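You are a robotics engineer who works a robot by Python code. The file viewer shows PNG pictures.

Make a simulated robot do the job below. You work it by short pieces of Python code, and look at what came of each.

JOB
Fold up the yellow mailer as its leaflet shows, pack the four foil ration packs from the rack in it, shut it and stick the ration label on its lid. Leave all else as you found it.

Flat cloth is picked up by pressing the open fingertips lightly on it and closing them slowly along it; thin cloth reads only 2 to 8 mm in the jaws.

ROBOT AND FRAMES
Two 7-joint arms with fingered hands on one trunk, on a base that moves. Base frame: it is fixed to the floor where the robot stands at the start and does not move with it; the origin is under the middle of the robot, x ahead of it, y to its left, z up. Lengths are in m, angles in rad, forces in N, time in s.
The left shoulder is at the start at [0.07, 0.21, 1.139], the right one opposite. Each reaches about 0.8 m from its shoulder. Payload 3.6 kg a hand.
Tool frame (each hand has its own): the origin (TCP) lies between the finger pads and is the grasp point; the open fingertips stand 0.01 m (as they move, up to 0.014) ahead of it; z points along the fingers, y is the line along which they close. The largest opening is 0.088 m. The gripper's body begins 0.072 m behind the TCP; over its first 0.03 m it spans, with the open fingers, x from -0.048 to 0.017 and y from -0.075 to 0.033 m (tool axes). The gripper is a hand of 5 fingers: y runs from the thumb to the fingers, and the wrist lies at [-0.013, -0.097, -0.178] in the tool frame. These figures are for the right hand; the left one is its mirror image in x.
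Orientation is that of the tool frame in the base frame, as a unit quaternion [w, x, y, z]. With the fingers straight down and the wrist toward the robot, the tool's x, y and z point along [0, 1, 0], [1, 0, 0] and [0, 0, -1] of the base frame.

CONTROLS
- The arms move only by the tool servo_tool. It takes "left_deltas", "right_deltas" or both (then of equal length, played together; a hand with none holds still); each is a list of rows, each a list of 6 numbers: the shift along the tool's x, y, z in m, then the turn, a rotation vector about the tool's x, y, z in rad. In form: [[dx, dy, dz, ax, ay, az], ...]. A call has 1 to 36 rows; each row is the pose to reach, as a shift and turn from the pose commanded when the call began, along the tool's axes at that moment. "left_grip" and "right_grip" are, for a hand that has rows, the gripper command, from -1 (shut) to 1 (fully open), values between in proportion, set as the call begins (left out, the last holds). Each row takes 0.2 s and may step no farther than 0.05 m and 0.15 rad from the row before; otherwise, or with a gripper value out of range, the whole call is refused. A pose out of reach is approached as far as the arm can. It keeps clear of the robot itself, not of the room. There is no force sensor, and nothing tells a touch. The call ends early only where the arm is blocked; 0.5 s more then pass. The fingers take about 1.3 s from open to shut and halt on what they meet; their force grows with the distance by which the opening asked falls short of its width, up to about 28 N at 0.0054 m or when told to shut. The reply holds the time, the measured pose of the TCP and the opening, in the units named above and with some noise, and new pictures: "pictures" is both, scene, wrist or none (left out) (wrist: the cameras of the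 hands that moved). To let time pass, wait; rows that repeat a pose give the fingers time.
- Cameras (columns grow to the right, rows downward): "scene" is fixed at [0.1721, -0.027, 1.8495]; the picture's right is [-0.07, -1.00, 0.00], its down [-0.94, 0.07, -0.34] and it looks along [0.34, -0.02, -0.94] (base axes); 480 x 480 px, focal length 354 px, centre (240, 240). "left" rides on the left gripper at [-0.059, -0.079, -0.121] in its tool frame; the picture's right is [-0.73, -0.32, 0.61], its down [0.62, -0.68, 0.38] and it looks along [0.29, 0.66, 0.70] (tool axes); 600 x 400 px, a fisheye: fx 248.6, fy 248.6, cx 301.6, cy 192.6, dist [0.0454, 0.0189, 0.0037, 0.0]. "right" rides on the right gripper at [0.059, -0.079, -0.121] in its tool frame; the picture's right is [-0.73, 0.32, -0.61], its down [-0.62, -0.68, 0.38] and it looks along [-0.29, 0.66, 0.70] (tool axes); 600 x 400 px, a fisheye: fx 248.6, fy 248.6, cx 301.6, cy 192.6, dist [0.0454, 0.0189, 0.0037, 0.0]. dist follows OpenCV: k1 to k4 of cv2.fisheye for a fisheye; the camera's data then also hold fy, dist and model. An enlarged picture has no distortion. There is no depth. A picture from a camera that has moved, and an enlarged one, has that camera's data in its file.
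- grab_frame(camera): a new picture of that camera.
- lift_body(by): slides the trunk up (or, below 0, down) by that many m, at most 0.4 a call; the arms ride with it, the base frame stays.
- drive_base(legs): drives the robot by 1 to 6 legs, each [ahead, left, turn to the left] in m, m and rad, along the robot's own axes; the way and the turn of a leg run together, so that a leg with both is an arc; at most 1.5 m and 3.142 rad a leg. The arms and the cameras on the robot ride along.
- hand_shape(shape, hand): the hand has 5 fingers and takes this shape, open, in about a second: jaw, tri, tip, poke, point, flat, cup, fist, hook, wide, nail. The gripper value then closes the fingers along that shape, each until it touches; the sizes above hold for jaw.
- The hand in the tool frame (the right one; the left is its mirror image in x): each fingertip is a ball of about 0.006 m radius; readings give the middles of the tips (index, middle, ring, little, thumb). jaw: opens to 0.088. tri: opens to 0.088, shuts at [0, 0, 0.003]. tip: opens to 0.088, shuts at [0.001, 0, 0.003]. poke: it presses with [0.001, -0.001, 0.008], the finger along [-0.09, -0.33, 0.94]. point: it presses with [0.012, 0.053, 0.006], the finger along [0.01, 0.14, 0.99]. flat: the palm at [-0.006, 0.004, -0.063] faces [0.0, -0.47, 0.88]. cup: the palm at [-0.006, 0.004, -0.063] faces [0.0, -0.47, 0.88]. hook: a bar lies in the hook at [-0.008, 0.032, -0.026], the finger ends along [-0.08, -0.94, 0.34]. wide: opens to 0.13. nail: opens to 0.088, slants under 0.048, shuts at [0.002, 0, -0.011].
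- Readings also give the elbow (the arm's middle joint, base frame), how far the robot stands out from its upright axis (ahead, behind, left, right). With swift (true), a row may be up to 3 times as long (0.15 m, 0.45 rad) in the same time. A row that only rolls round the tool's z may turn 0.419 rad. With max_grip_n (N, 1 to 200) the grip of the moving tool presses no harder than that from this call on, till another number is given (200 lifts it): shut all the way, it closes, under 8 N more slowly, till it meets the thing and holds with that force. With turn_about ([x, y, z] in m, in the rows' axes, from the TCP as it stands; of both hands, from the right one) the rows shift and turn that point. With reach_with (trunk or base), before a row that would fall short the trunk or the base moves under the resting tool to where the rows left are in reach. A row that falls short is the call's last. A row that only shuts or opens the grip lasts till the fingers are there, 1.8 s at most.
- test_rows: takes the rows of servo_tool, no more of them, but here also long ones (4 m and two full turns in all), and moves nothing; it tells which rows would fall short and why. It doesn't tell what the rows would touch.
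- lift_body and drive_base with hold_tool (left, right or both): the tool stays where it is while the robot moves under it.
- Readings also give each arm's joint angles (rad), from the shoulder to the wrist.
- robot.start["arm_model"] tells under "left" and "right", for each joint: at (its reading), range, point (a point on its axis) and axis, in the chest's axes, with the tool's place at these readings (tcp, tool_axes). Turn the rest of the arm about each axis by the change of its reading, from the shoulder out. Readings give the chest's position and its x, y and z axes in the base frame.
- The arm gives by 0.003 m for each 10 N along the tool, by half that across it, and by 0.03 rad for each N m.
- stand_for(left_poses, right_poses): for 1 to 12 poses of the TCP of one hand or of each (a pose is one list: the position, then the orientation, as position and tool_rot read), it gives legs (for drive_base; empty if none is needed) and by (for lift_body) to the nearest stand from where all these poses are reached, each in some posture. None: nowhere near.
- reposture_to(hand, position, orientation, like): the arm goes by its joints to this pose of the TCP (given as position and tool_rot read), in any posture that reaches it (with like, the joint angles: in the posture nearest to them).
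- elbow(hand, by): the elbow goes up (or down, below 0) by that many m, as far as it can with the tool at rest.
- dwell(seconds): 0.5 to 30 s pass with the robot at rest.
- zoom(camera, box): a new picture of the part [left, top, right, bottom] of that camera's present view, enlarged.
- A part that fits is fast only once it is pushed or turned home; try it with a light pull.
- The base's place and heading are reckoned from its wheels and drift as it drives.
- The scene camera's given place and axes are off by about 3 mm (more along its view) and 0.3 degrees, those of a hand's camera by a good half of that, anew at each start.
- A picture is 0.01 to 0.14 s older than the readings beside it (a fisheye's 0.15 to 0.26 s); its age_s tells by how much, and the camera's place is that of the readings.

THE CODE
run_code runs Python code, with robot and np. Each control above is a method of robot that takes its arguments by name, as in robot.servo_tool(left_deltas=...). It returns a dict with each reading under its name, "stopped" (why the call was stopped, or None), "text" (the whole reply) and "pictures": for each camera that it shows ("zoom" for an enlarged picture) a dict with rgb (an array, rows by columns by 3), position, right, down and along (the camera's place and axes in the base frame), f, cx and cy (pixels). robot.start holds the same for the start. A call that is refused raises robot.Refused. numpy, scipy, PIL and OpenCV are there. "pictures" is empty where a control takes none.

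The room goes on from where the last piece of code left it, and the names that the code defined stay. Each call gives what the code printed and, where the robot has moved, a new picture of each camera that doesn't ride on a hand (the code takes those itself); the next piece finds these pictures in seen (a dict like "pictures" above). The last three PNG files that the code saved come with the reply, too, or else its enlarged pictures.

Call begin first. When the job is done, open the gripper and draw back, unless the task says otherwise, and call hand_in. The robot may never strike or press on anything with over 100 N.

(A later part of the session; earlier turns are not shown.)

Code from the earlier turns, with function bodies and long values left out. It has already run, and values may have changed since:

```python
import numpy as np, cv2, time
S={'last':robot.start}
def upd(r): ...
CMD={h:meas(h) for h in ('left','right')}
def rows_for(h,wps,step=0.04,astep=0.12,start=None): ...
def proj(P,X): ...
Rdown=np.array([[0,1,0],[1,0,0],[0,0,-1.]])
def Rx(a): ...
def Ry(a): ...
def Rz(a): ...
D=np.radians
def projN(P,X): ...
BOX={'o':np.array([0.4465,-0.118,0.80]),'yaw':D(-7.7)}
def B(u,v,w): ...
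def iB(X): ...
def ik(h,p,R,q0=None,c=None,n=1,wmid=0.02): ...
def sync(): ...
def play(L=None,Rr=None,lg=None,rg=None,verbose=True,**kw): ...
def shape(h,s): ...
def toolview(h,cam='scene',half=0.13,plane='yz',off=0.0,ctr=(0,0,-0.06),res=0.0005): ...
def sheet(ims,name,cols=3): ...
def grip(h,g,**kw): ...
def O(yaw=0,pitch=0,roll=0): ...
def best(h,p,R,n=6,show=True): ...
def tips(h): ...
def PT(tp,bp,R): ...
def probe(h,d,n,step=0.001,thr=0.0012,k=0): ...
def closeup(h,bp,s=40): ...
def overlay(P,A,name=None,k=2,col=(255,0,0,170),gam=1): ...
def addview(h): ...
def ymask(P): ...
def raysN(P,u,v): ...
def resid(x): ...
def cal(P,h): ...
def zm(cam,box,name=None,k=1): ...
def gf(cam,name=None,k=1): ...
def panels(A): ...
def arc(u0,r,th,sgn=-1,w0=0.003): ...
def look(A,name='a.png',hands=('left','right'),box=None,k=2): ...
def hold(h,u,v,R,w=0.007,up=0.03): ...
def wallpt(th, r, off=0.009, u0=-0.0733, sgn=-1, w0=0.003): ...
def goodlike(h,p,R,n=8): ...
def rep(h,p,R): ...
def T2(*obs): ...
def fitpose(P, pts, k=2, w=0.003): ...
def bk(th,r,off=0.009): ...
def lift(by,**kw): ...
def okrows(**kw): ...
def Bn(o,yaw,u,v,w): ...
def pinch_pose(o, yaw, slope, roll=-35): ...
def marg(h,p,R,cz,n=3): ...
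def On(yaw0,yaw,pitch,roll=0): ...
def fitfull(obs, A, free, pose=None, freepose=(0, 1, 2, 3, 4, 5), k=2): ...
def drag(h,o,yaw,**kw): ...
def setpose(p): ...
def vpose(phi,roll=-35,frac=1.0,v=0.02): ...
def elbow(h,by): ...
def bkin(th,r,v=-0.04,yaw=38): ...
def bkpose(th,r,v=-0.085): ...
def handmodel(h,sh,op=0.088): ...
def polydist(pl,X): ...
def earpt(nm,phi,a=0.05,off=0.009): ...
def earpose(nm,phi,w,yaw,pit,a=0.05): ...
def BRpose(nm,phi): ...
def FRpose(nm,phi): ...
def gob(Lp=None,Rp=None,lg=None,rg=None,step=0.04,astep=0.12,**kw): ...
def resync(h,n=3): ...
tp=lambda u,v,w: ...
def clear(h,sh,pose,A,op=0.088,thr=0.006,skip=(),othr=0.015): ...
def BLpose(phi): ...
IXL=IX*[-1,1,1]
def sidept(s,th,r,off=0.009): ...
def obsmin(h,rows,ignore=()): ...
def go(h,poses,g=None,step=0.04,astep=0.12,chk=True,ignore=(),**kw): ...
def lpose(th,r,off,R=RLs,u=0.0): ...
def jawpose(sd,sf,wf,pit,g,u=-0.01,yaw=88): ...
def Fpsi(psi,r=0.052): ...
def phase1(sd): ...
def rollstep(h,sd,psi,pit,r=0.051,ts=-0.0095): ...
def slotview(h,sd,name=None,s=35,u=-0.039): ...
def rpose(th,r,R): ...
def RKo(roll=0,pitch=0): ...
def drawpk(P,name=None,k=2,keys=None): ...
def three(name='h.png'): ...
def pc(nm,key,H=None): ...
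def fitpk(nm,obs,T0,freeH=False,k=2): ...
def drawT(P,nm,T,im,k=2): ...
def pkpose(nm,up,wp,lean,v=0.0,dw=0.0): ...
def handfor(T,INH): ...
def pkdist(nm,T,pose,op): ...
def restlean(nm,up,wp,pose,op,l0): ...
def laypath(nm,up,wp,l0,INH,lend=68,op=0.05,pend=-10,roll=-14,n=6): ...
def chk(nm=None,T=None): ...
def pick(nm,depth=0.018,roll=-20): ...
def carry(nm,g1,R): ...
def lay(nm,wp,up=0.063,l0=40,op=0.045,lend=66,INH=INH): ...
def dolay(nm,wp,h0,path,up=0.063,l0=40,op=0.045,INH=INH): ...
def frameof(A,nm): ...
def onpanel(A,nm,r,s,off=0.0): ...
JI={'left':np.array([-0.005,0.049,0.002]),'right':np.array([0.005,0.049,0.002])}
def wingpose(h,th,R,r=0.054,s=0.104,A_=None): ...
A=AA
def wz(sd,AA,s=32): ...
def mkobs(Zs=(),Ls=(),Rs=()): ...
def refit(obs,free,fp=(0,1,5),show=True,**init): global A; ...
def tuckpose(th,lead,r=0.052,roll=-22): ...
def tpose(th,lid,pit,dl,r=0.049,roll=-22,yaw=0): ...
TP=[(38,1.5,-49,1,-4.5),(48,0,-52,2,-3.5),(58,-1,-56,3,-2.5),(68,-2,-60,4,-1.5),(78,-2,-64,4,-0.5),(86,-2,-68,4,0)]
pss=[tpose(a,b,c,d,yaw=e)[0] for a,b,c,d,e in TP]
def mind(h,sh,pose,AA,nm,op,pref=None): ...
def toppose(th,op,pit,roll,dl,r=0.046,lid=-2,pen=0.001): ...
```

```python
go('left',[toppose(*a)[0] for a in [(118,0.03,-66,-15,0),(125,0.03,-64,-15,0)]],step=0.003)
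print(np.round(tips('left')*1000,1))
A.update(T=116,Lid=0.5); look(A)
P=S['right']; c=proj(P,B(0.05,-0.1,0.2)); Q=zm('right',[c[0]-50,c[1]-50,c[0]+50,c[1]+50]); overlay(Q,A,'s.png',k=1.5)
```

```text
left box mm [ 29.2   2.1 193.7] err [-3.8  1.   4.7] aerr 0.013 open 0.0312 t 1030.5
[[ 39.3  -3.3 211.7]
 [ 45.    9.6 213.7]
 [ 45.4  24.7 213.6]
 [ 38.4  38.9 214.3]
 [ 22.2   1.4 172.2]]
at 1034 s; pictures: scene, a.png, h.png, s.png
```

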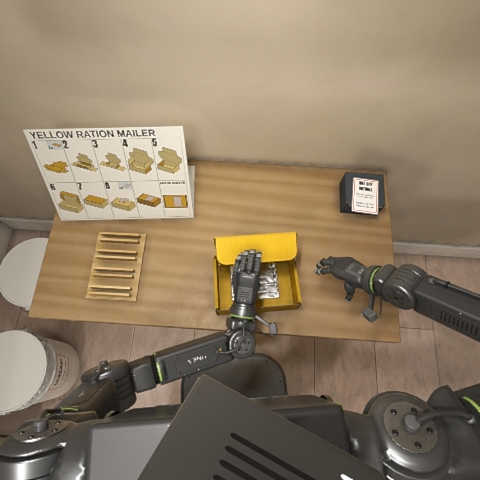

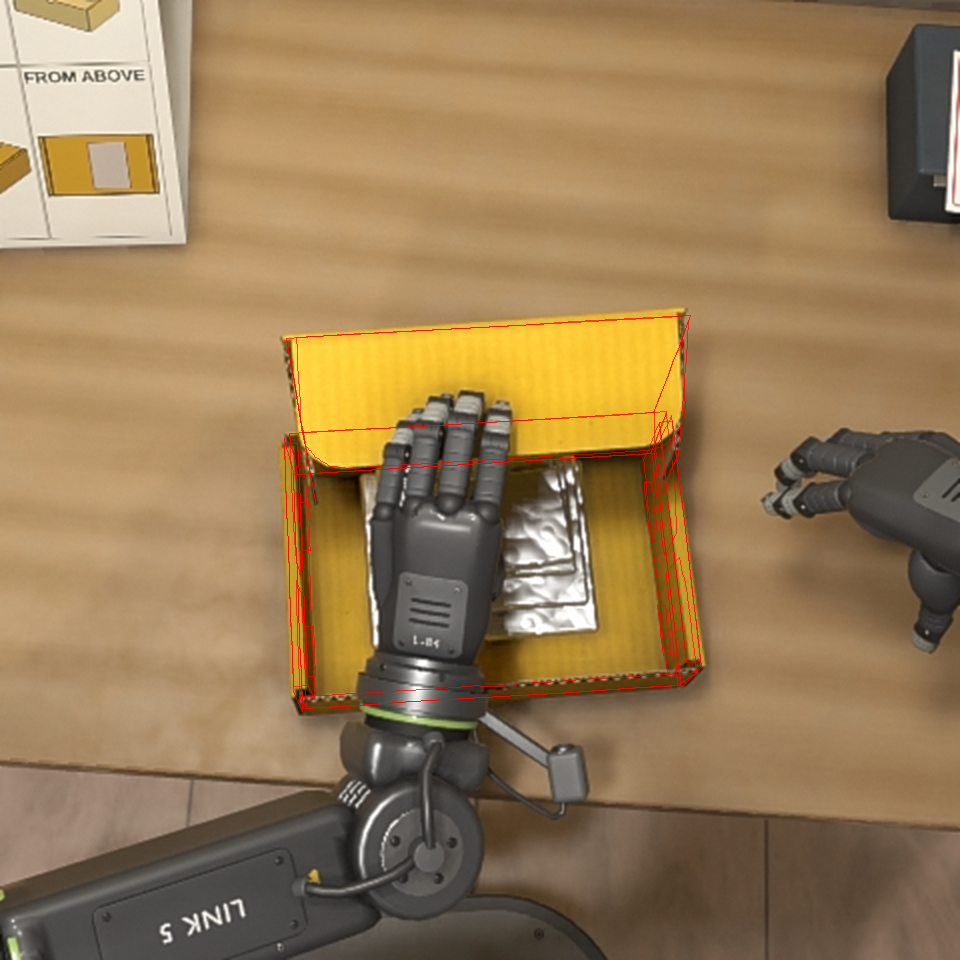

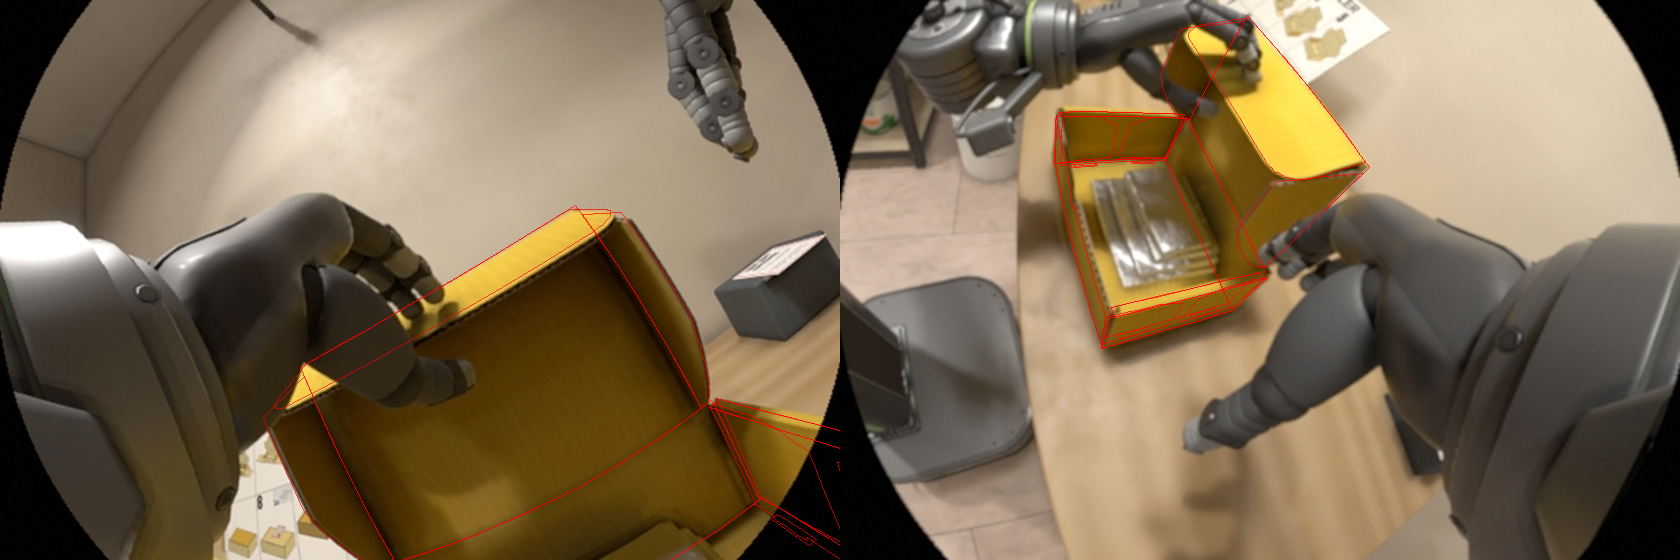

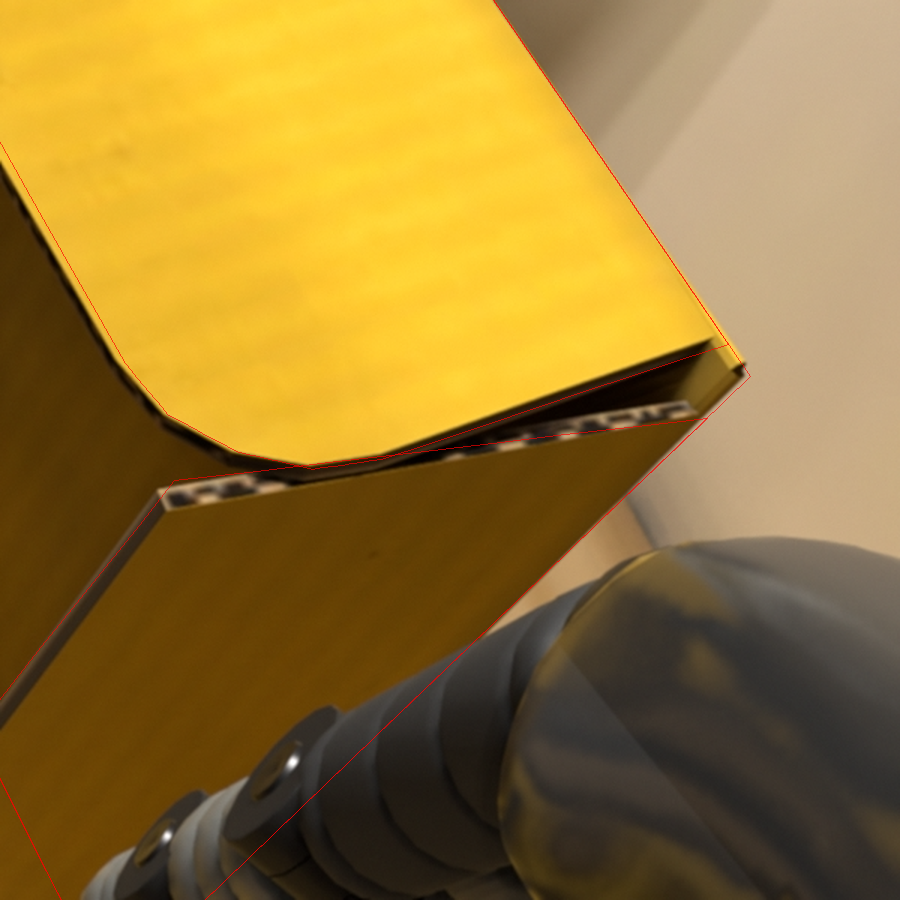

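```python
go('left',[toppose(120,0.03,-65,-15,0)[0]],step=0.003)
upd(robot.dwell(seconds=6))
go('left',[toppose(*a)[0] for a in [(105,0.03,-66,-15,0),(90,0.03,-66,-15,0),(75,0.03,-66,-15,0)]],step=0.006)
p_,R_=CMD['left']; q=iB(p_)
go('left',[(B(q[0]-0.002,q[1],q[2]+0.006),R_),(B(q[0]-0.045,q[1]+0.015,q[2]+0.014),R_),(B(-0.035,0.10,0.25),O(-20,-40,-15)),(B(-0.03,0.19,0.20),O(-45,0,-10))],step=0.02)
A.update(T=80); look(A)
```

```text
left box mm [ 30.1   3.  194. ] err [-2.   1.9  1.4] aerr 0.008 open 0.0293 t 1037.3
left box mm [ 36.8   1.6 228. ] err [-0.3  0.5 -0.3] aerr 0.007 open 0.0294 t 1046.3
left box mm [-29.6 192.1 198.7] err [ 0.4  2.1 -1.3] aerr 0.005 open 0.0294 t 1050.8
at 1053 s; pictures: scene, a.png, h.png
```

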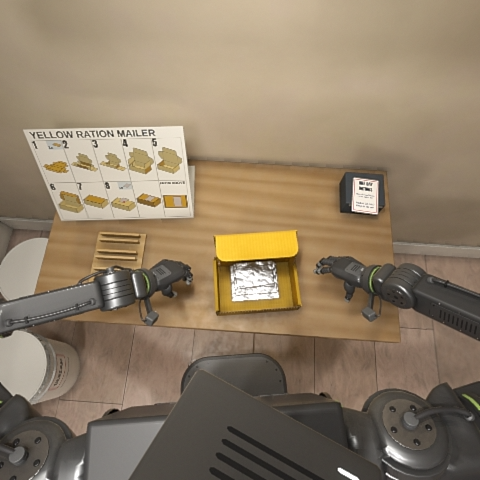

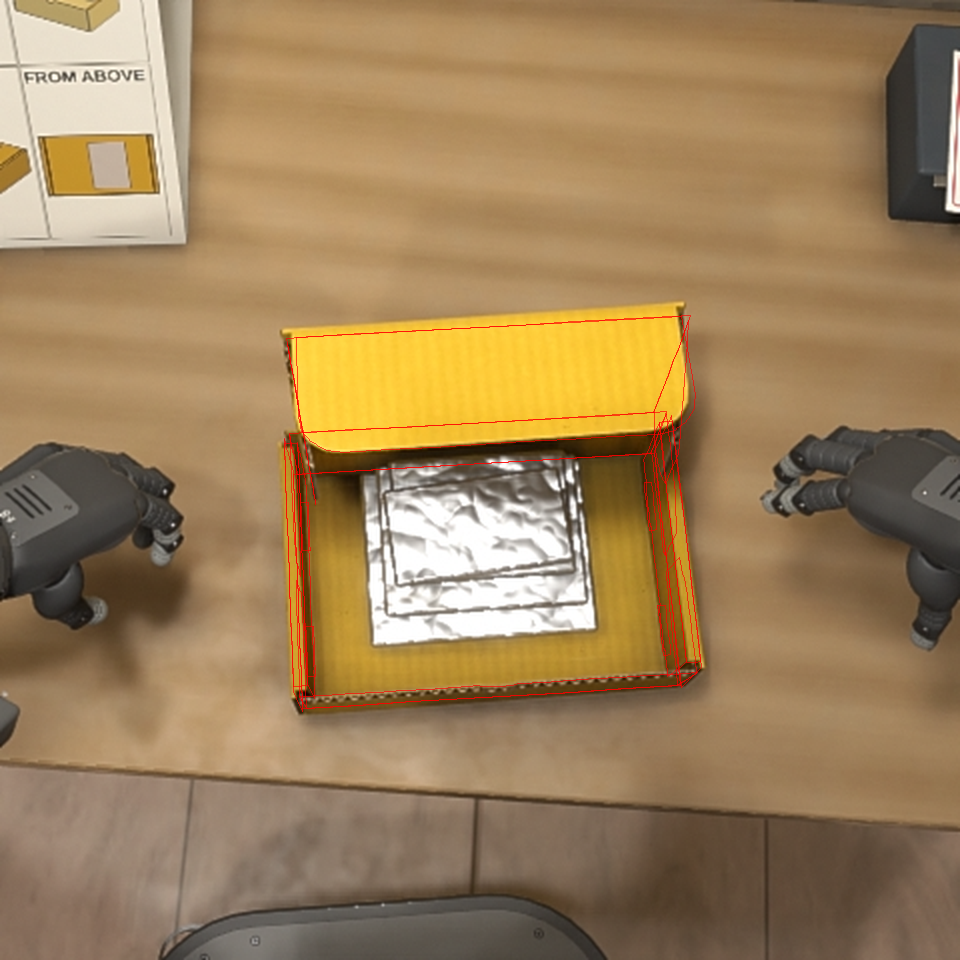

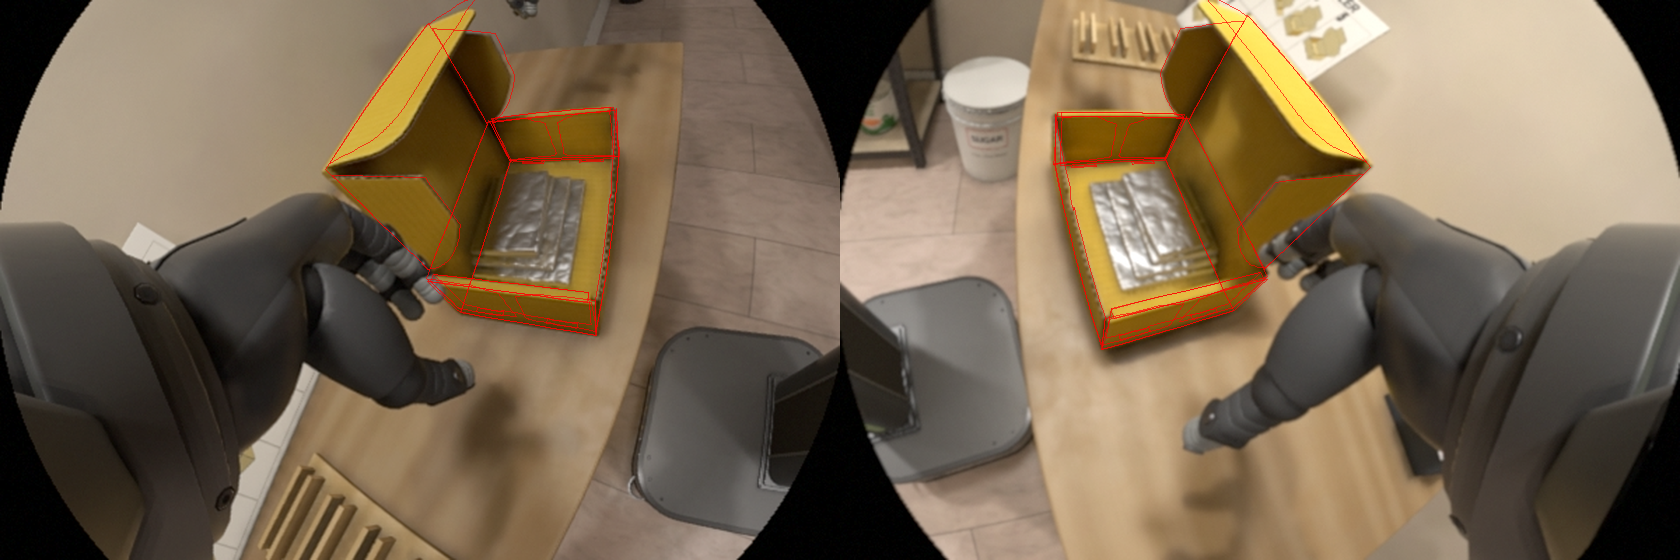

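```python
refit(mkobs([('F',7,298,701),('F',1,697,671),('F',8,303,712),('F',0,686,685),('Lid',1,684,305),('Lid',2,284,331),('SL',2,286,437)],[('Lid',2,324,169),('WL',7,420,177),('F',1,613,112),('F',7,600,303),('T',5,474,11)],[('F',7,1057,116),('Lid',1,1370,166),('F',1,1104,317),('WR',7,1277,179),('WL',7,1184,29)]),['Bk','Lid','T','WL','WR'],T=88,Lid=-1,show=False)
def setlid(ab,Bk=91,T=None): 
    AA=dict(A,Bk=Bk,Lid=ab-(Bk-90))
    if T is not None: AA['T']=T
    return AA
def lidpose(ab,r=0.122,Bk=91,R=None,v=0.014,off=0.0075):
    AA=setlid(ab,Bk); R=O(88) if R is None else R
    return PT(JI['right'],onpanel(AA,'Lid',r,v,off),R),AA
for ab in (-12,-4,10,25,40,55,65,80,90):
    ps,AA=lidpose(ab); b=best('right',*ps,show=False); print(ab,np.round(iB(ps[0])*1000),clear('right','jaw',ps,AA,thr=0.006),round(b[0][1],2),'tip',np.round(onpanel(AA,'T',0.0688,0)*1000))
print(IXL)
RB=O(-50,-20); pb=PT(IXL,(-0.0735-0.0015-0.0065,0.014,0.018),RB); print(clear('left','point',pb,setlid(55),thr=0.012)); best('left',*pb)
RT=O(-50,-40)
for ab,T_ in [(55,88),(55,108),(62,108),(66,106)]:
    AA=setlid(ab,88,T_); pt=PT(IXL,onpanel(AA,'T',0.052,0.0,0.0075),RT); print(ab,T_,np.round(onpanel(AA,'T',0.052,0.0,0.0075)*1000),'tip',np.round(onpanel(AA,'T',0.0688,0)*1000),clear('left','point',pt,AA,thr=0.012),round(best('left',*pt,show=False)[0][1],2))
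```

```text
pose [-0.6  1.2  0. ] [0.  0.  0.4] {'Bk': 84.2, 'Lid': 2.4, 'T': 87.8, 'WL': 99.0, 'WR': 100.0} res [0.8 0.9 1.5 5.2 1.6 0.8 2.9 2.6 0.5 2.9 2.6 0.4 2.1 1.8 1.  1.7 0.4]
BOX [ 0.3908 -0.0912  0.8   ] -0.3244017344260173
-12 [108. -35. 198.] thb1/T:-5 thb1/Lid:-5 idx1/Lid:-5 idx1/T:-3 thb2/Lid:-3 idx0/T:-3 idx0/Lid:-3 idx2/Lid:-3 thb2/T:0 idx2/T:6  0.59 tip [ 35.   0. 236.]
-4 [ 91. -35. 201.] idx1/Lid:-2 thb1/T:-2 thb1/Lid:-2 idx1/T:-1 idx2/Lid:-1 thb2/Lid:-0 idx0/T:-0 idx0/Lid:-0 thb2/T:2  0.6 tip [ 14.   0. 229.]
10 [ 61. -35. 201.] idx2/Lid:0 idx1/Lid:1 thb2/Lid:2 idx1/T:3 thb1/Lid:4 thb1/T:4 idx0/Lid:5 idx0/T:5 thb2/T:5  0.62 tip [-21.   0. 211.]
25 [ 30. -35. 193.] idx2/Lid:0 thb2/Lid:2 idx1/Lid:4  0.62 tip [-53.   0. 182.]
40 [  3. -35. 178.] idx2/Lid:0 thb2/Lid:2 idx1/Lid:6  0.6 tip [-75.   0. 146.]
55 [-20. -35. 156.] idx2/Lid:0 thb2/Lid:2  0.58 tip [-88.   0. 106.]
65 [-32. -35. 138.] idx2/Lid:0 thb2/Lid:2 mid2/Lid:6  0.58 tip [-90.   0.  78.]
80 [-44. -35. 108.] idx2/Lid:0 thb2/Lid:1 mid2/Lid:2  0.64 tip [-85.   0.  36.]
90 [-47. -35.  87.] idx2/Lid:-0 mid2/Lid:-0 thb2/Lid:1 ring2/Lid:2  0.69 tip [-75.   0.   9.]
[-0.012  0.054  0.   ]
palm0/F:-9 lit0/F:-8 lit1/F:-7 ring0/F:-3 ring1/F:-3 idx2/F:-0 idx1/F:1 mid0/F:5 mid1/F:5 lit2/F:5 idx0/F:7 palm0/FL:9 idx2/floor:10 palm0/RL:11 palm0/IL:11 ring2/F:12 
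[(0.84, [-0.02, 0.44, -1.13, 1.56, -0.65, -0.25, 0.93], [0.08, 0.32, 1.08]), (0.46, [-0.41, 0.06, -0.44, 1.56, -2.25, 0.39, 1.92], [-0.03, 0.22, 1.07])]
55 88 [-80.   0. 124.] tip [-84.   0. 106.] lit0/T:-2 lit1/T:-2 ring0/T:-1 ring1/T:-1 idx2/T:0 lit2/T:1 ring2/T:2 mid0/T:4 mid1/T:4 idx1/T:6 mid2/T:8  0.79
55 108 [-65.   0. 113.] tip [-63.   0.  95.] lit0/T:-3 lit1/T:-3 ring0/T:-1 ring1/T:-1 idx2/T:0 lit2/T:5 idx1/T:5 mid0/T:5 mid1/T:5 ring2/T:8  0.86
62 108 [-68.   0.  96.] tip [-64.   0.  78.] lit0/T:-3 lit1/T:-3 ring1/F:-2 ring2/F:-2 ring0/T:-1 ring1/T:-1 idx2/T:0 mid1/F:2 lit1/F:3 lit2/F:3 mid2/F:4 idx1/T:4 mid0/T:6 mid1/T:6 lit2/T:6 mid0/F:8 palm0/T:9 ring2/T:10 ring0/F:11  0.85
66 106 [-71.   0.  86.] tip [-66.   0.  68.] lit1/F:-6 lit2/F:-6 ring1/F:-6 lit0/T:-3 lit1/T:-3 mid1/F:-3 mid0/F:-2 ring2/F:-2 ring0/T:-1 ring1/T:-1 idx2/T:0 ring0/F:1 idx1/T:4 lit0/F:5 mid0/T:6 mid1/T:6 lit2/T:6 mid2/F:6 idx1/F:7 idx2/F:7 palm0/T:8 ring2/T:10  0.8
at 1053 s; pictures: none, as the robot has not moved
```

```python
for yaw,pit,roll in [(-15,-35,0),(-20,-45,0),(-10,-35,-15),(-25,-45,10),(0,-30,-20),(-20,-25,0)]:
    R=O(yaw,pit,roll); print('==',yaw,pit,roll)
    pb=PT(IXL,(-0.0815,0.014,0.022),R); b=best('left',*pb,show=False); print('blk',clear('left','point',pb,setlid(55),thr=0.008),[(round(x[1],2),np.round(x[2],1).tolist()) for x in b[:1]])
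    for ab,T_ in [(55,88),(66,106)]:
        AA=setlid(ab,88,T_); pt=PT(IXL,onpanel(AA,'T',0.050,0.0,0.0075),R); b=best('left',*pt,show=False); print(ab,T_,clear('left','point',pt,AA,thr=0.008),round(b[0][1],2) if b else None)
```

```text
== -15 -35 0
blk idx2/F:-0 idx1/F:5 mid1/table:5 mid2/table:5  [(np.float64(0.5), [-0.2, 0.1, -1.2, 1.2, -1.7, -0.9, 2.1])]
55 88 idx2/T:0  0.57
66 106 idx2/T:0 idx1/T:7  0.56
== -20 -45 0
blk cam/table:-4 mid1/table:-4 mid2/table:-4 ring1/table:-2 ring2/table:-2 wrist1/table:-1 idx2/F:-0 wrist0/table:-0 lit1/table:3 lit2/table:3 thb0/table:3 thb1/table:3 cam0/table:6 thb2/table:6 idx1/F:6  [(np.float64(0.4), [-0.3, -0.0, -0.8, 1.0, 0.6, 0.9, -0.6])]
55 88 idx2/T:0  0.53
66 106 idx2/T:0 idx1/T:7  0.49
== -10 -35 -15
blk idx2/F:-0 ring1/table:0 ring2/table:0 mid1/table:0 mid2/table:0 lit1/table:4 lit2/table:4 idx1/F:5  [(np.float64(0.54), [-0.1, 0.2, -1.3, 1.2, -1.7, -0.9, 2.3])]
55 88 idx2/T:0 idx1/T:8  0.64
66 106 idx2/T:0 idx1/T:6  0.63
== -25 -45 10
blk cam/table:-12 mid1/table:-2 mid2/table:-2 cam0/table:-2 idx2/F:-0 wrist1/table:0 ring1/table:2 ring2/table:2 wrist0/table:2 thb0/table:2 thb1/table:2 thb2/table:5 idx1/F:6 lit1/table:8 lit2/table:8  [(np.float64(0.4), [-0.3, -0.0, -0.9, 0.9, 0.8, 0.9, -0.8])]
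55 88 idx2/T:0  0.59
66 106 idx2/T:0 idx1/T:7  0.47
== 0 -30 -20
blk idx2/F:-0 ring1/table:2 ring2/table:2 mid1/table:3 mid2/table:3 idx1/F:5 lit1/table:5 lit2/table:5  [(np.float64(0.53), [-0.2, 0.2, -1.2, 1.2, -1.7, -0.9, 2.3])]
55 88 idx2/T:0 idx1/T:8  0.59
66 106 idx2/T:0 idx1/T:6  0.59
== -20 -25 0
blk idx2/F:-0 idx1/F:4  [(np.float64(0.63), [-0.2, 0.2, -1.1, 1.4, -1.4, -0.7, 1.7])]
55 88 idx2/T:0 idx1/T:8  0.6
66 106 idx2/T:0 idx1/T:5  0.64
at 1053 s; pictures: none, as the robot has not moved
```

```python
shape('left','point')
RB=O(-27,-25,0)
pb=PT(IXL,(-0.083,0.014,0.022),RB); print(clear('left','point',pb,setlid(55),thr=0.008))
go('left',[PT(IXL,(-0.10,0.16,0.13),O(-35,-20,0)),PT(IXL,(-0.115,0.05,0.07),RB),PT(IXL,(-0.10,0.014,0.026),RB)])
ps,_=lidpose(-14,Bk=86); q=iB(ps[0]); print(q)
go('right',[(B(0.03,-0.19,0.26),O(70,0,5)),(B(q[0],q[1],0.27),O(88))],g=1)
print(S['last']['left_joint angles'],S['last']['right_joint angles'],tips('left')[0])
look(A)
```

```text
left point [[-0.0126, 0.0537, -0.0006], [0.0083, -0.0066, -0.0464], [0.0209, -0.009, -0.0479], [0.0312, -0.0087, -0.0503], [-0.0158, 0.0271, -0.022]] 0.0 None
idx2/F:1 idx1/F:5 
left box mm [-138.7   49.2    4.4] err [-0.5  2.3  1.2] aerr 0.002 open 0.0 t 1060.3
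[ 0.1186 -0.0351  0.1961]
right box mm [115.7 -35.  269.2] err [-2.9  0.1 -0.8] aerr 0.002 open 0.0817 t 1063.7
[0.052, 0.387, -1.515, 1.534, -1.182, -0.899, 1.738] [1.332, 0.805, -1.592, 1.599, 1.913, -0.934, -0.935] [-0.1027  0.0175  0.0257]
at 1066 s; pictures: scene, a.png, h.png
```

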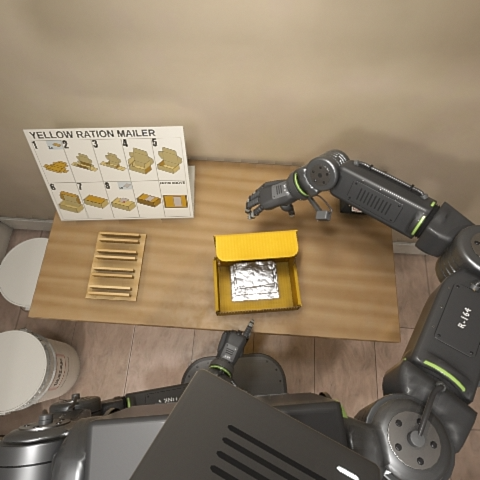

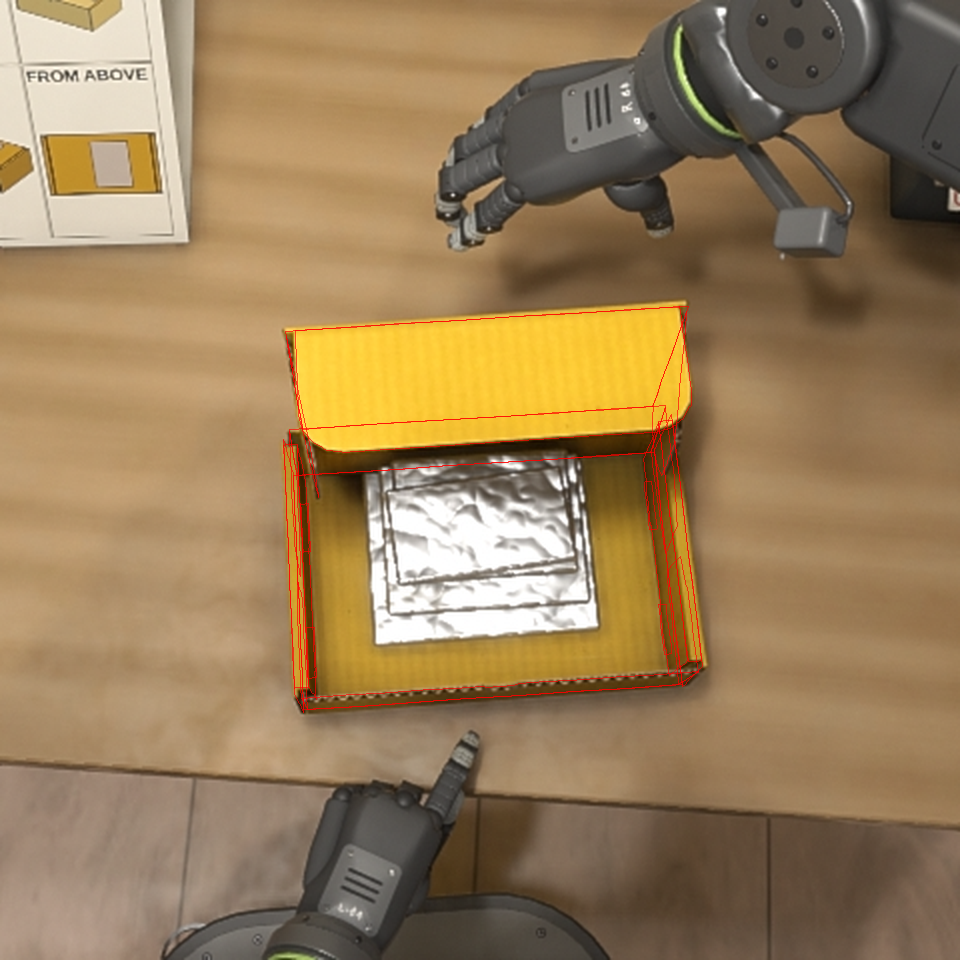

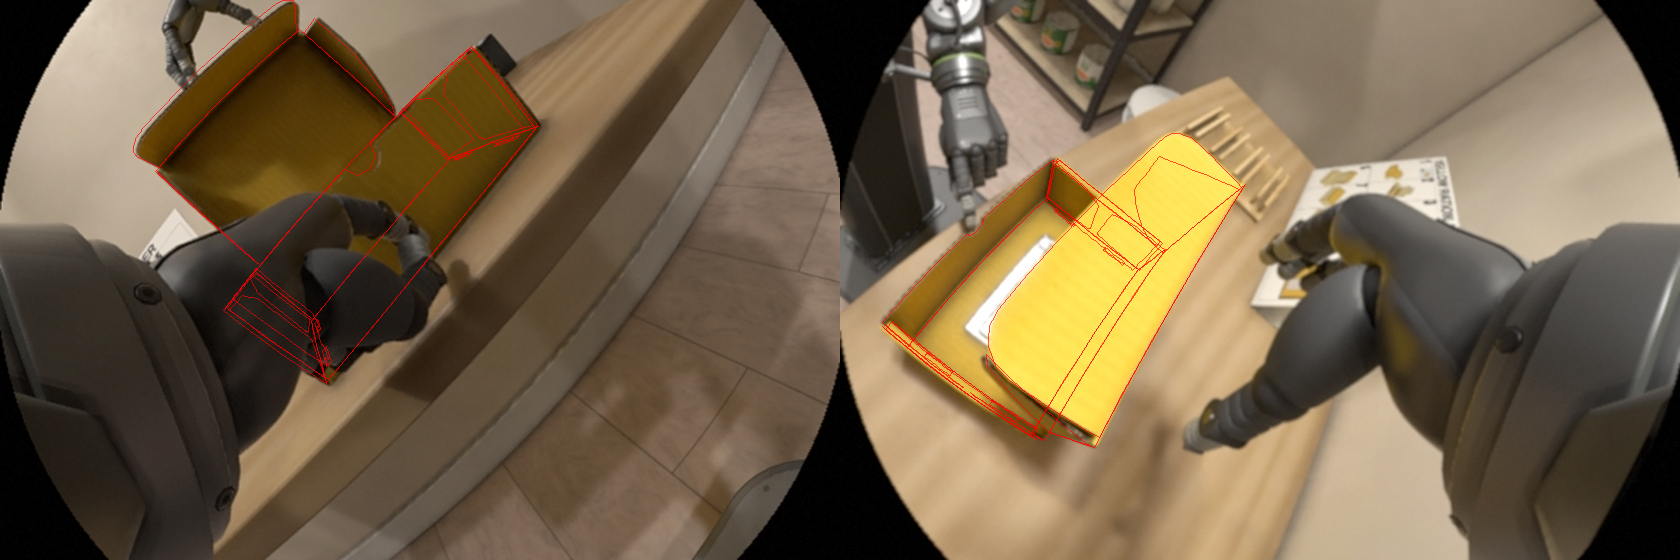

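```python
go('left',[PT(IXL,(-0.081,0.012,0.023),RB)],step=0.006)
go('right',[ps],step=0.02)
go('right',[lidpose(ab,Bk=min(91,86+max(0,ab+4)*0.4))[0] for ab in (-6,0,6,12,18,24,30)],step=0.008)
look(setlid(30)); print(tips('left')[0],tips('right')[[0,4]])
```

```text
left box mm [-121.5   45.9    0.3] err [-2.3  1.   0.1] aerr 0.002 open 0.0 t 1070.0
right box mm [118.1 -36.8 196.3] err [-0.5 -1.7  0.2] aerr 0.002 open 0.0817 t 1072.1
right box mm [ 19.6 -34.1 191. ] err [-1.2  1.1  1.8] aerr 0.006 open 0.0804 t 1076.6
[-0.0853  0.0131  0.0212] [[ 0.0164  0.008   0.1874]
 [ 0.0168 -0.0842  0.1896]]
at 1077 s; pictures: scene, a.png, h.png
```

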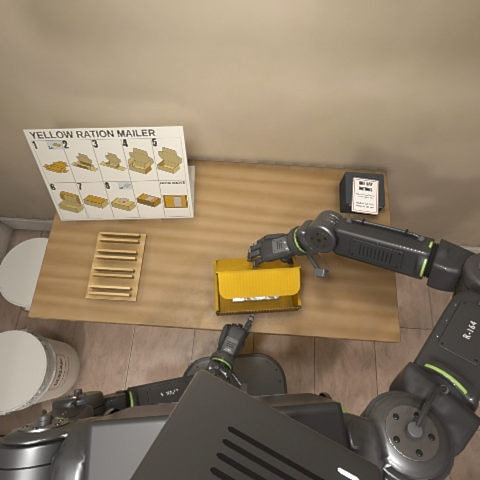

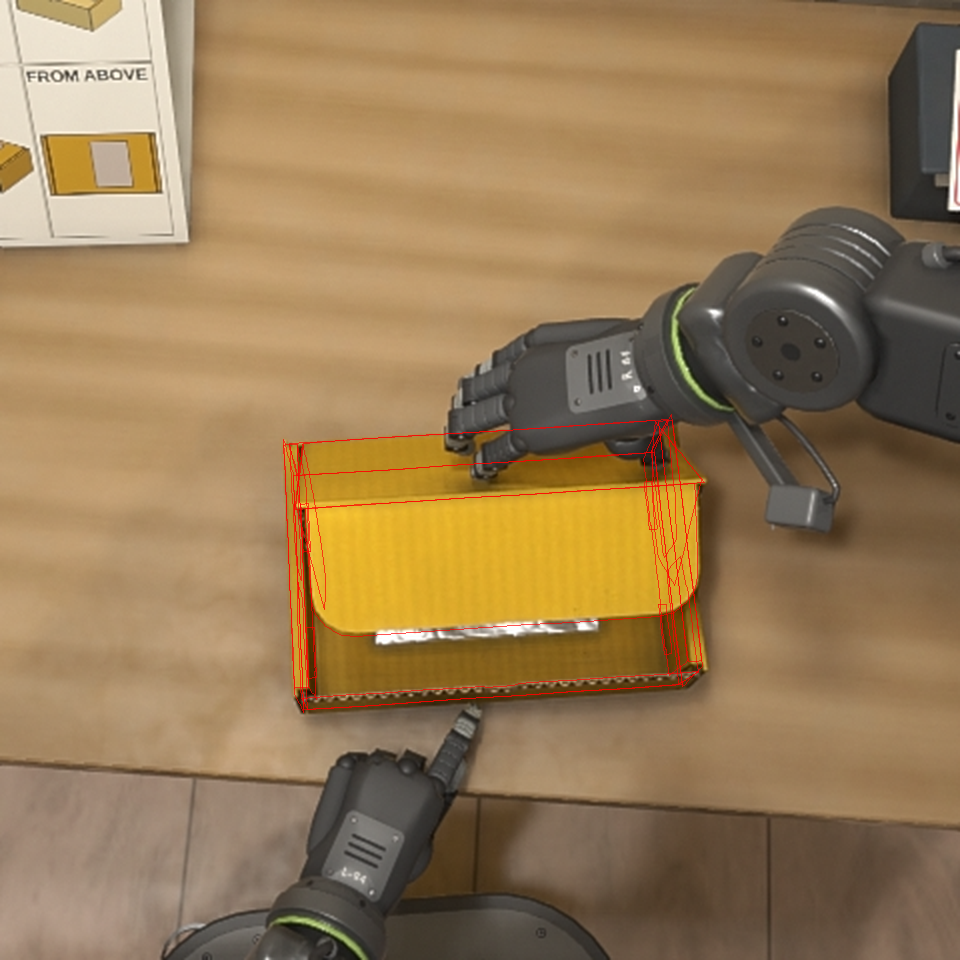

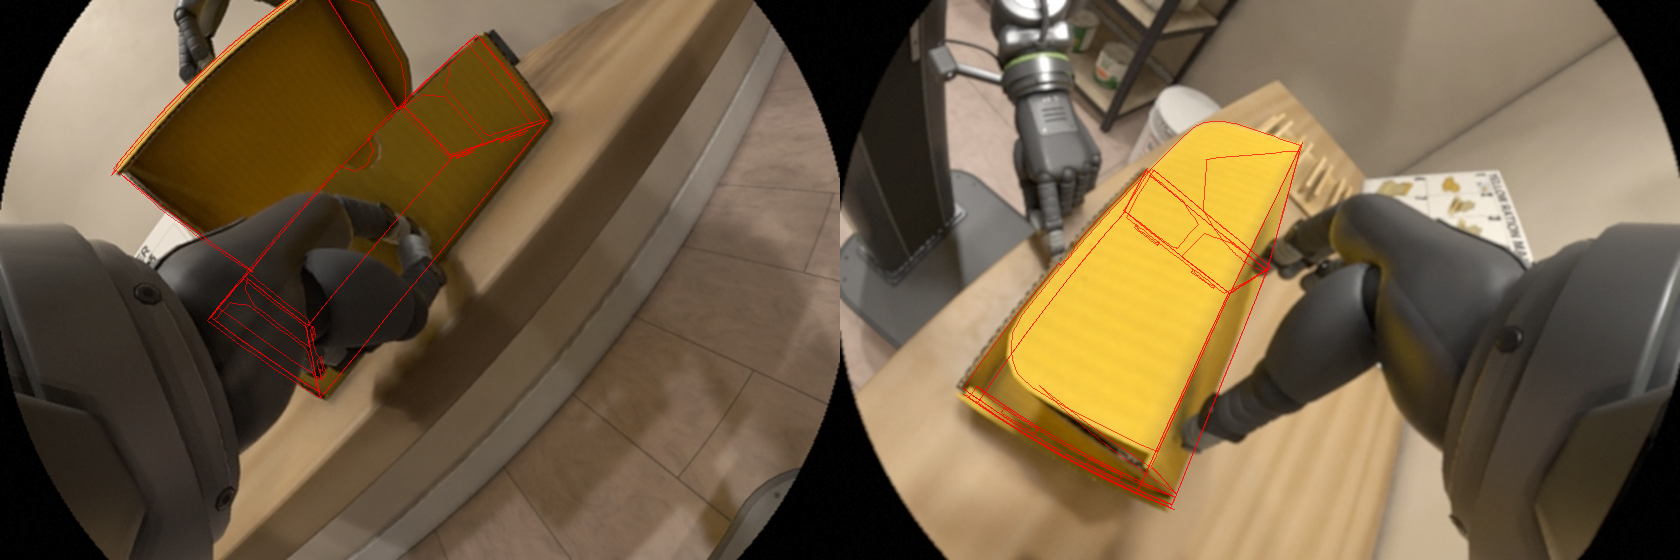

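```python
go('right',[lidpose(ab)[0] for ab in (36,42,48,54)],step=0.008)
look(setlid(54)); print(tips('left')[0],tips('right')[[0,4]])
```

```text
right box mm [-19.3 -34.4 159.7] err [-0.3  0.8  2.2] aerr 0.004 open 0.0848 t 1079.3
[-0.0853  0.0151  0.0221] [[-0.0237  0.0061  0.1558]
 [-0.0211 -0.0848  0.1583]]
at 1079 s; pictures: scene, a.png, h.png
```

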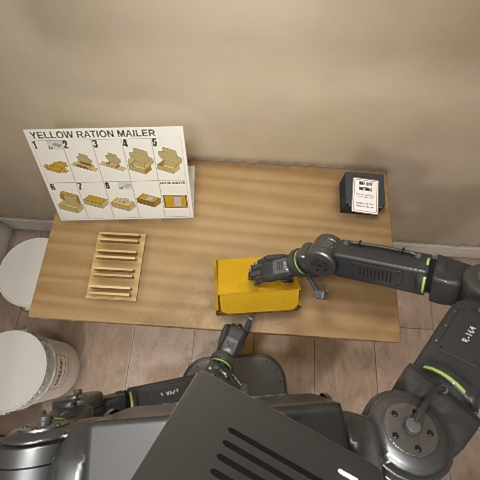

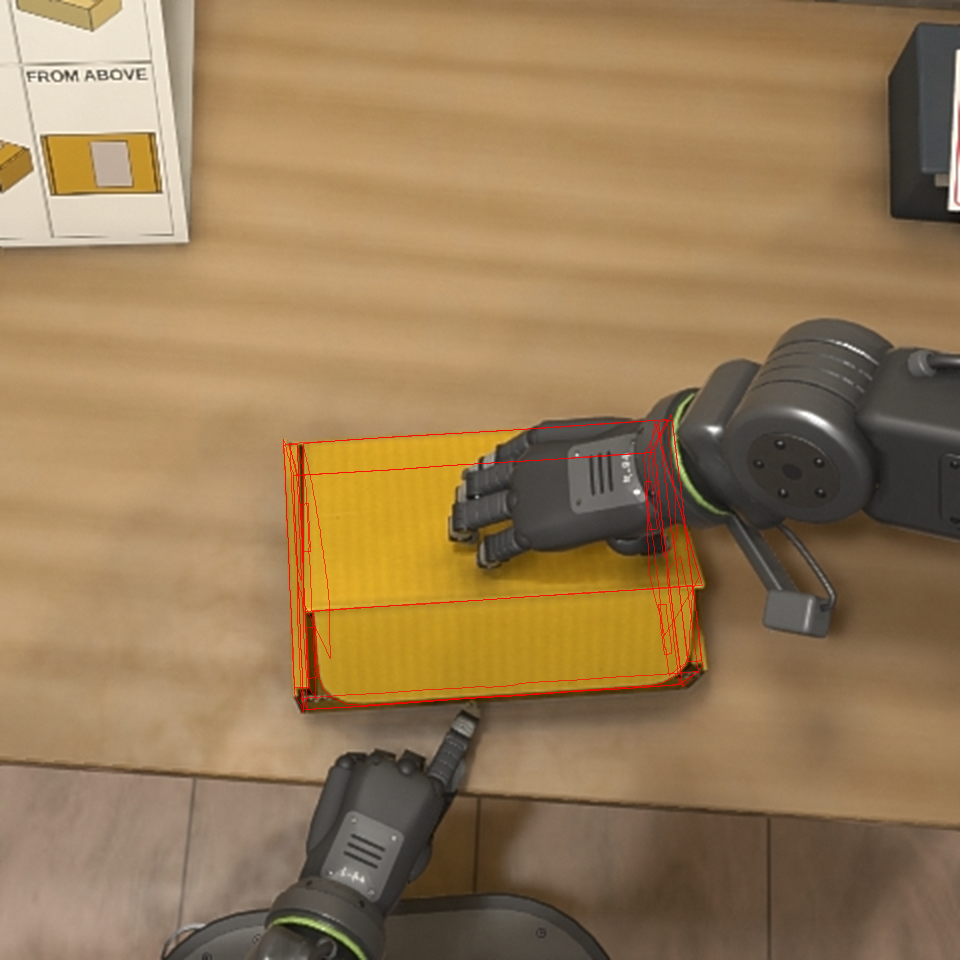

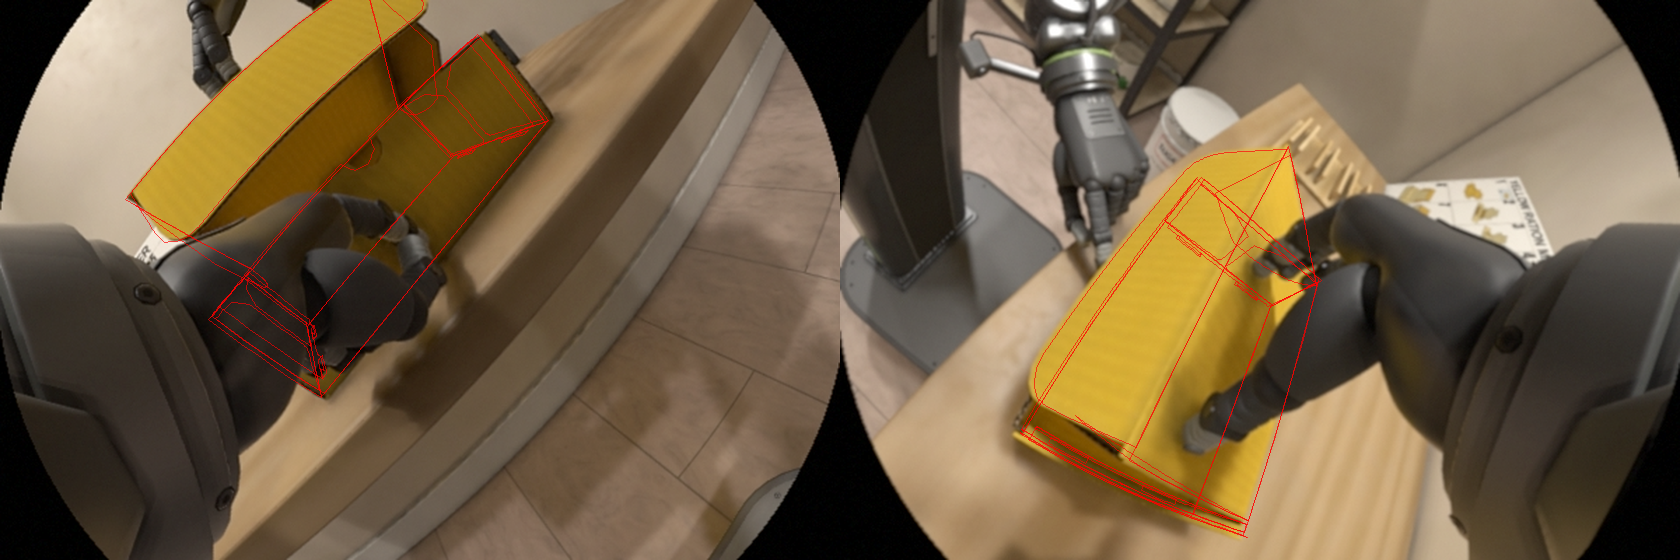

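```python
RT=O(-25,-28,0)
def tk(ab,T_,r=0.051,Bk=91): 
    AA=setlid(ab,Bk,T_); return PT(IXL,onpanel(AA,'T',r,0.002,0.0075),RT),AA
print(onpanel(setlid(54,91,88),'T',0.051,0,0.0075),onpanel(setlid(57,91,110),'T',0.051,0,0.0075),onpanel(setlid(57,91,110),'T',0.0688,0,0.0015))
go('left',[PT(IXL,(-0.112,0.010,0.035),RB),PT(IXL,(-0.112,0.003,0.115),RT),tk(54,78)[0]],step=0.025)
go('left',[tk(54,T_)[0] for T_ in (88,96,104,110)],step=0.005)
look(setlid(54,91,108)); print(tips('left')[0],tips('right')[[0,4]])
```

```text
[-0.0823  0.      0.1272] [-0.0681  0.      0.1085] [-0.0662  0.      0.0898]
left box mm [-127.4   34.5  109.6] err [-1.4  1.5  0.8] aerr 0.004 open 0.0 t 1081.3
left box mm [-105.8   34.6   89.8] err [-1.4  1.6 -0.6] aerr 0.007 open 0.0 t 1083.5
[-0.0692  0.0044  0.1143] [[-0.0232  0.0125  0.1564]
 [-0.0212 -0.0849  0.1583]]
at 1084 s; pictures: scene, a.png, h.png
```

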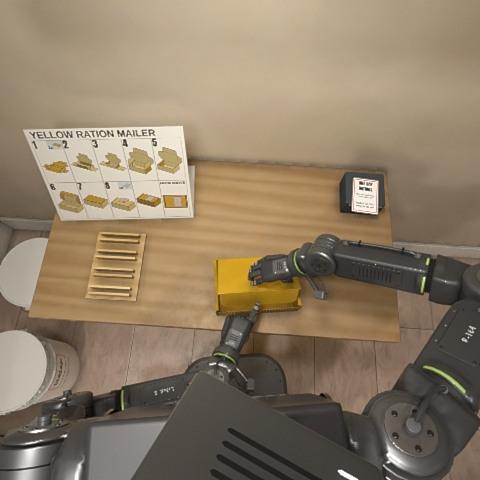

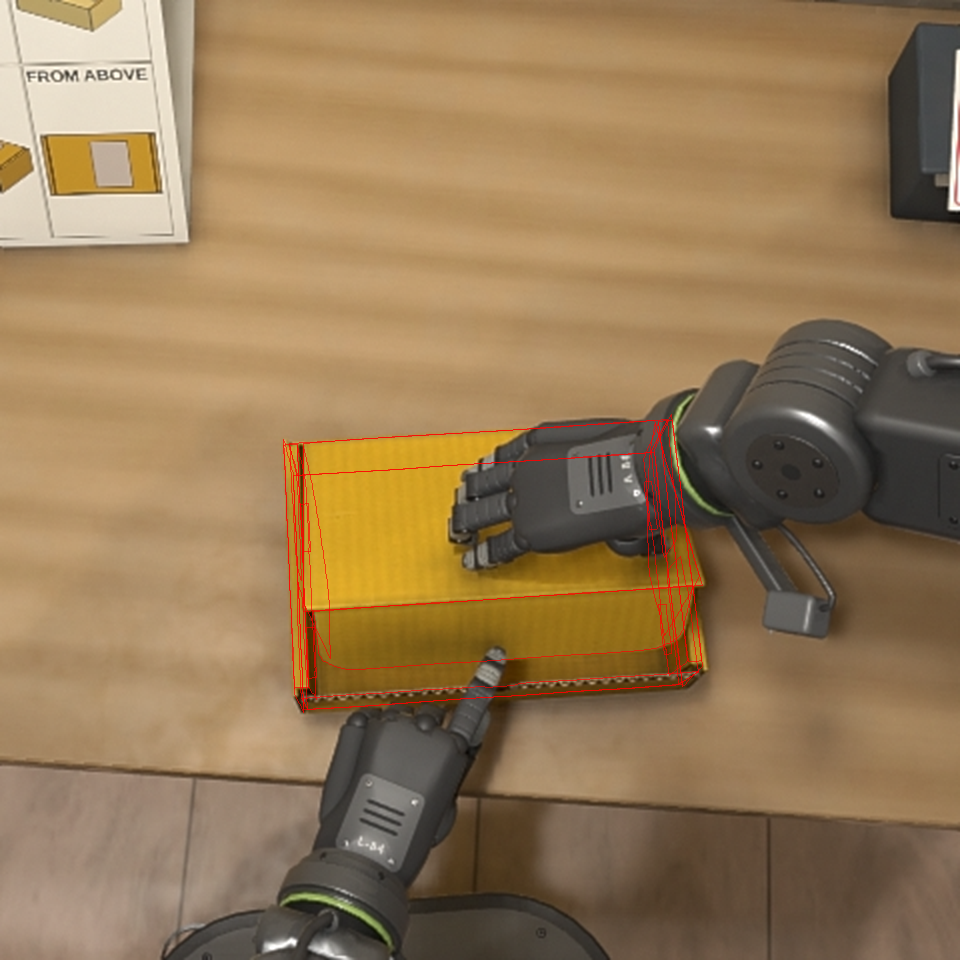

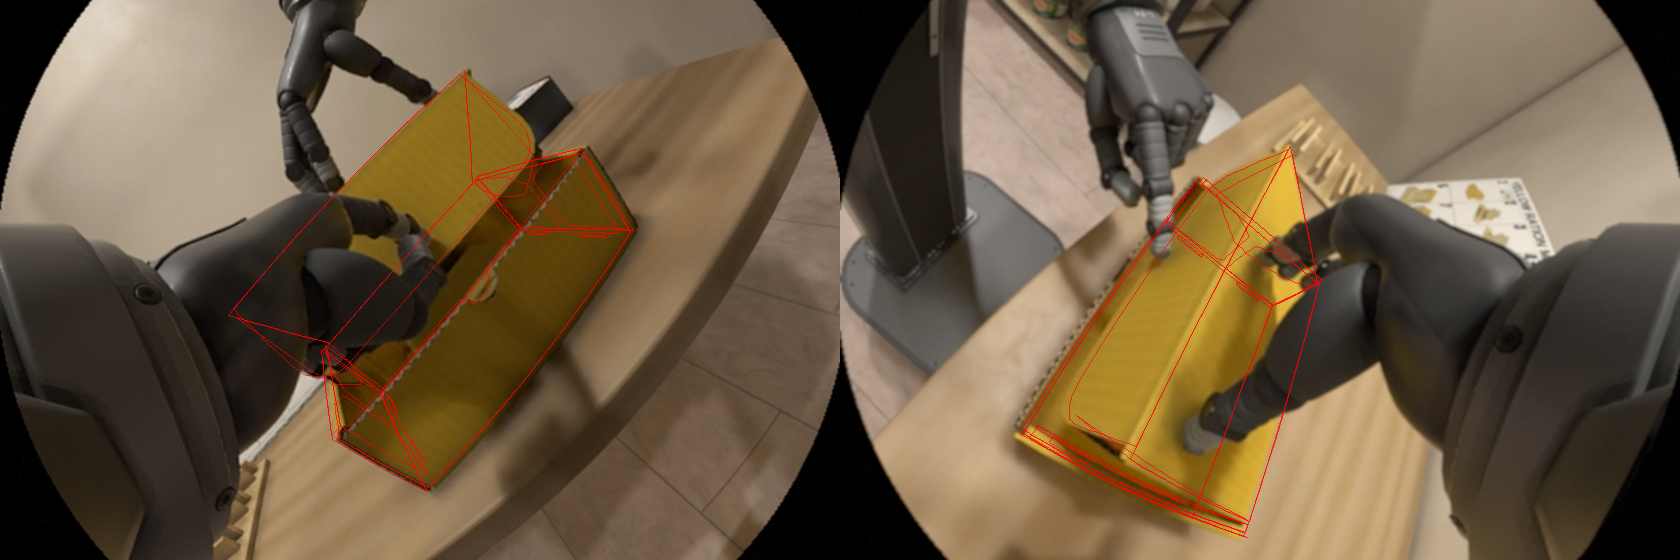

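```python
seq=[(56,110),(58,110),(60,110),(62,109),(64,109),(66.5,108)]
for ab,T_ in seq[-2:]:
    ps,AA=tk(ab,T_); print(clear('left','point',ps,AA,thr=0.008),np.round(onpanel(AA,'T',0.0688,0,0.0015)*1000))
gob([tk(ab,T_)[0] for ab,T_ in seq],[lidpose(ab)[0] for ab,_ in seq],step=0.02)
look(setlid(66,91,106)); print(tips('left')[0],tips('right')[[0,4]])
```

```text
idx2/T:0 idx1/T:5  [-68.   0.  73.]
idx2/T:0 idx2/F:5 idx1/T:5 idx1/F:8  [-69.   0.  67.]
left box mm [-112.2   35.7   58.7] err [-1.1  2.7 -1.3] aerr 0.006 open 0.0 t 1086.0
right box mm [-33.1 -33.7 135.2] err [ 0.5  1.5 -0.1] aerr 0.002 open 0.0831 t 1086.0
[-0.0756  0.0067  0.082 ] [[-0.0363  0.0162  0.1336]
 [-0.0349 -0.0841  0.1339]]
at 1086 s; pictures: scene, a.png, h.png
```

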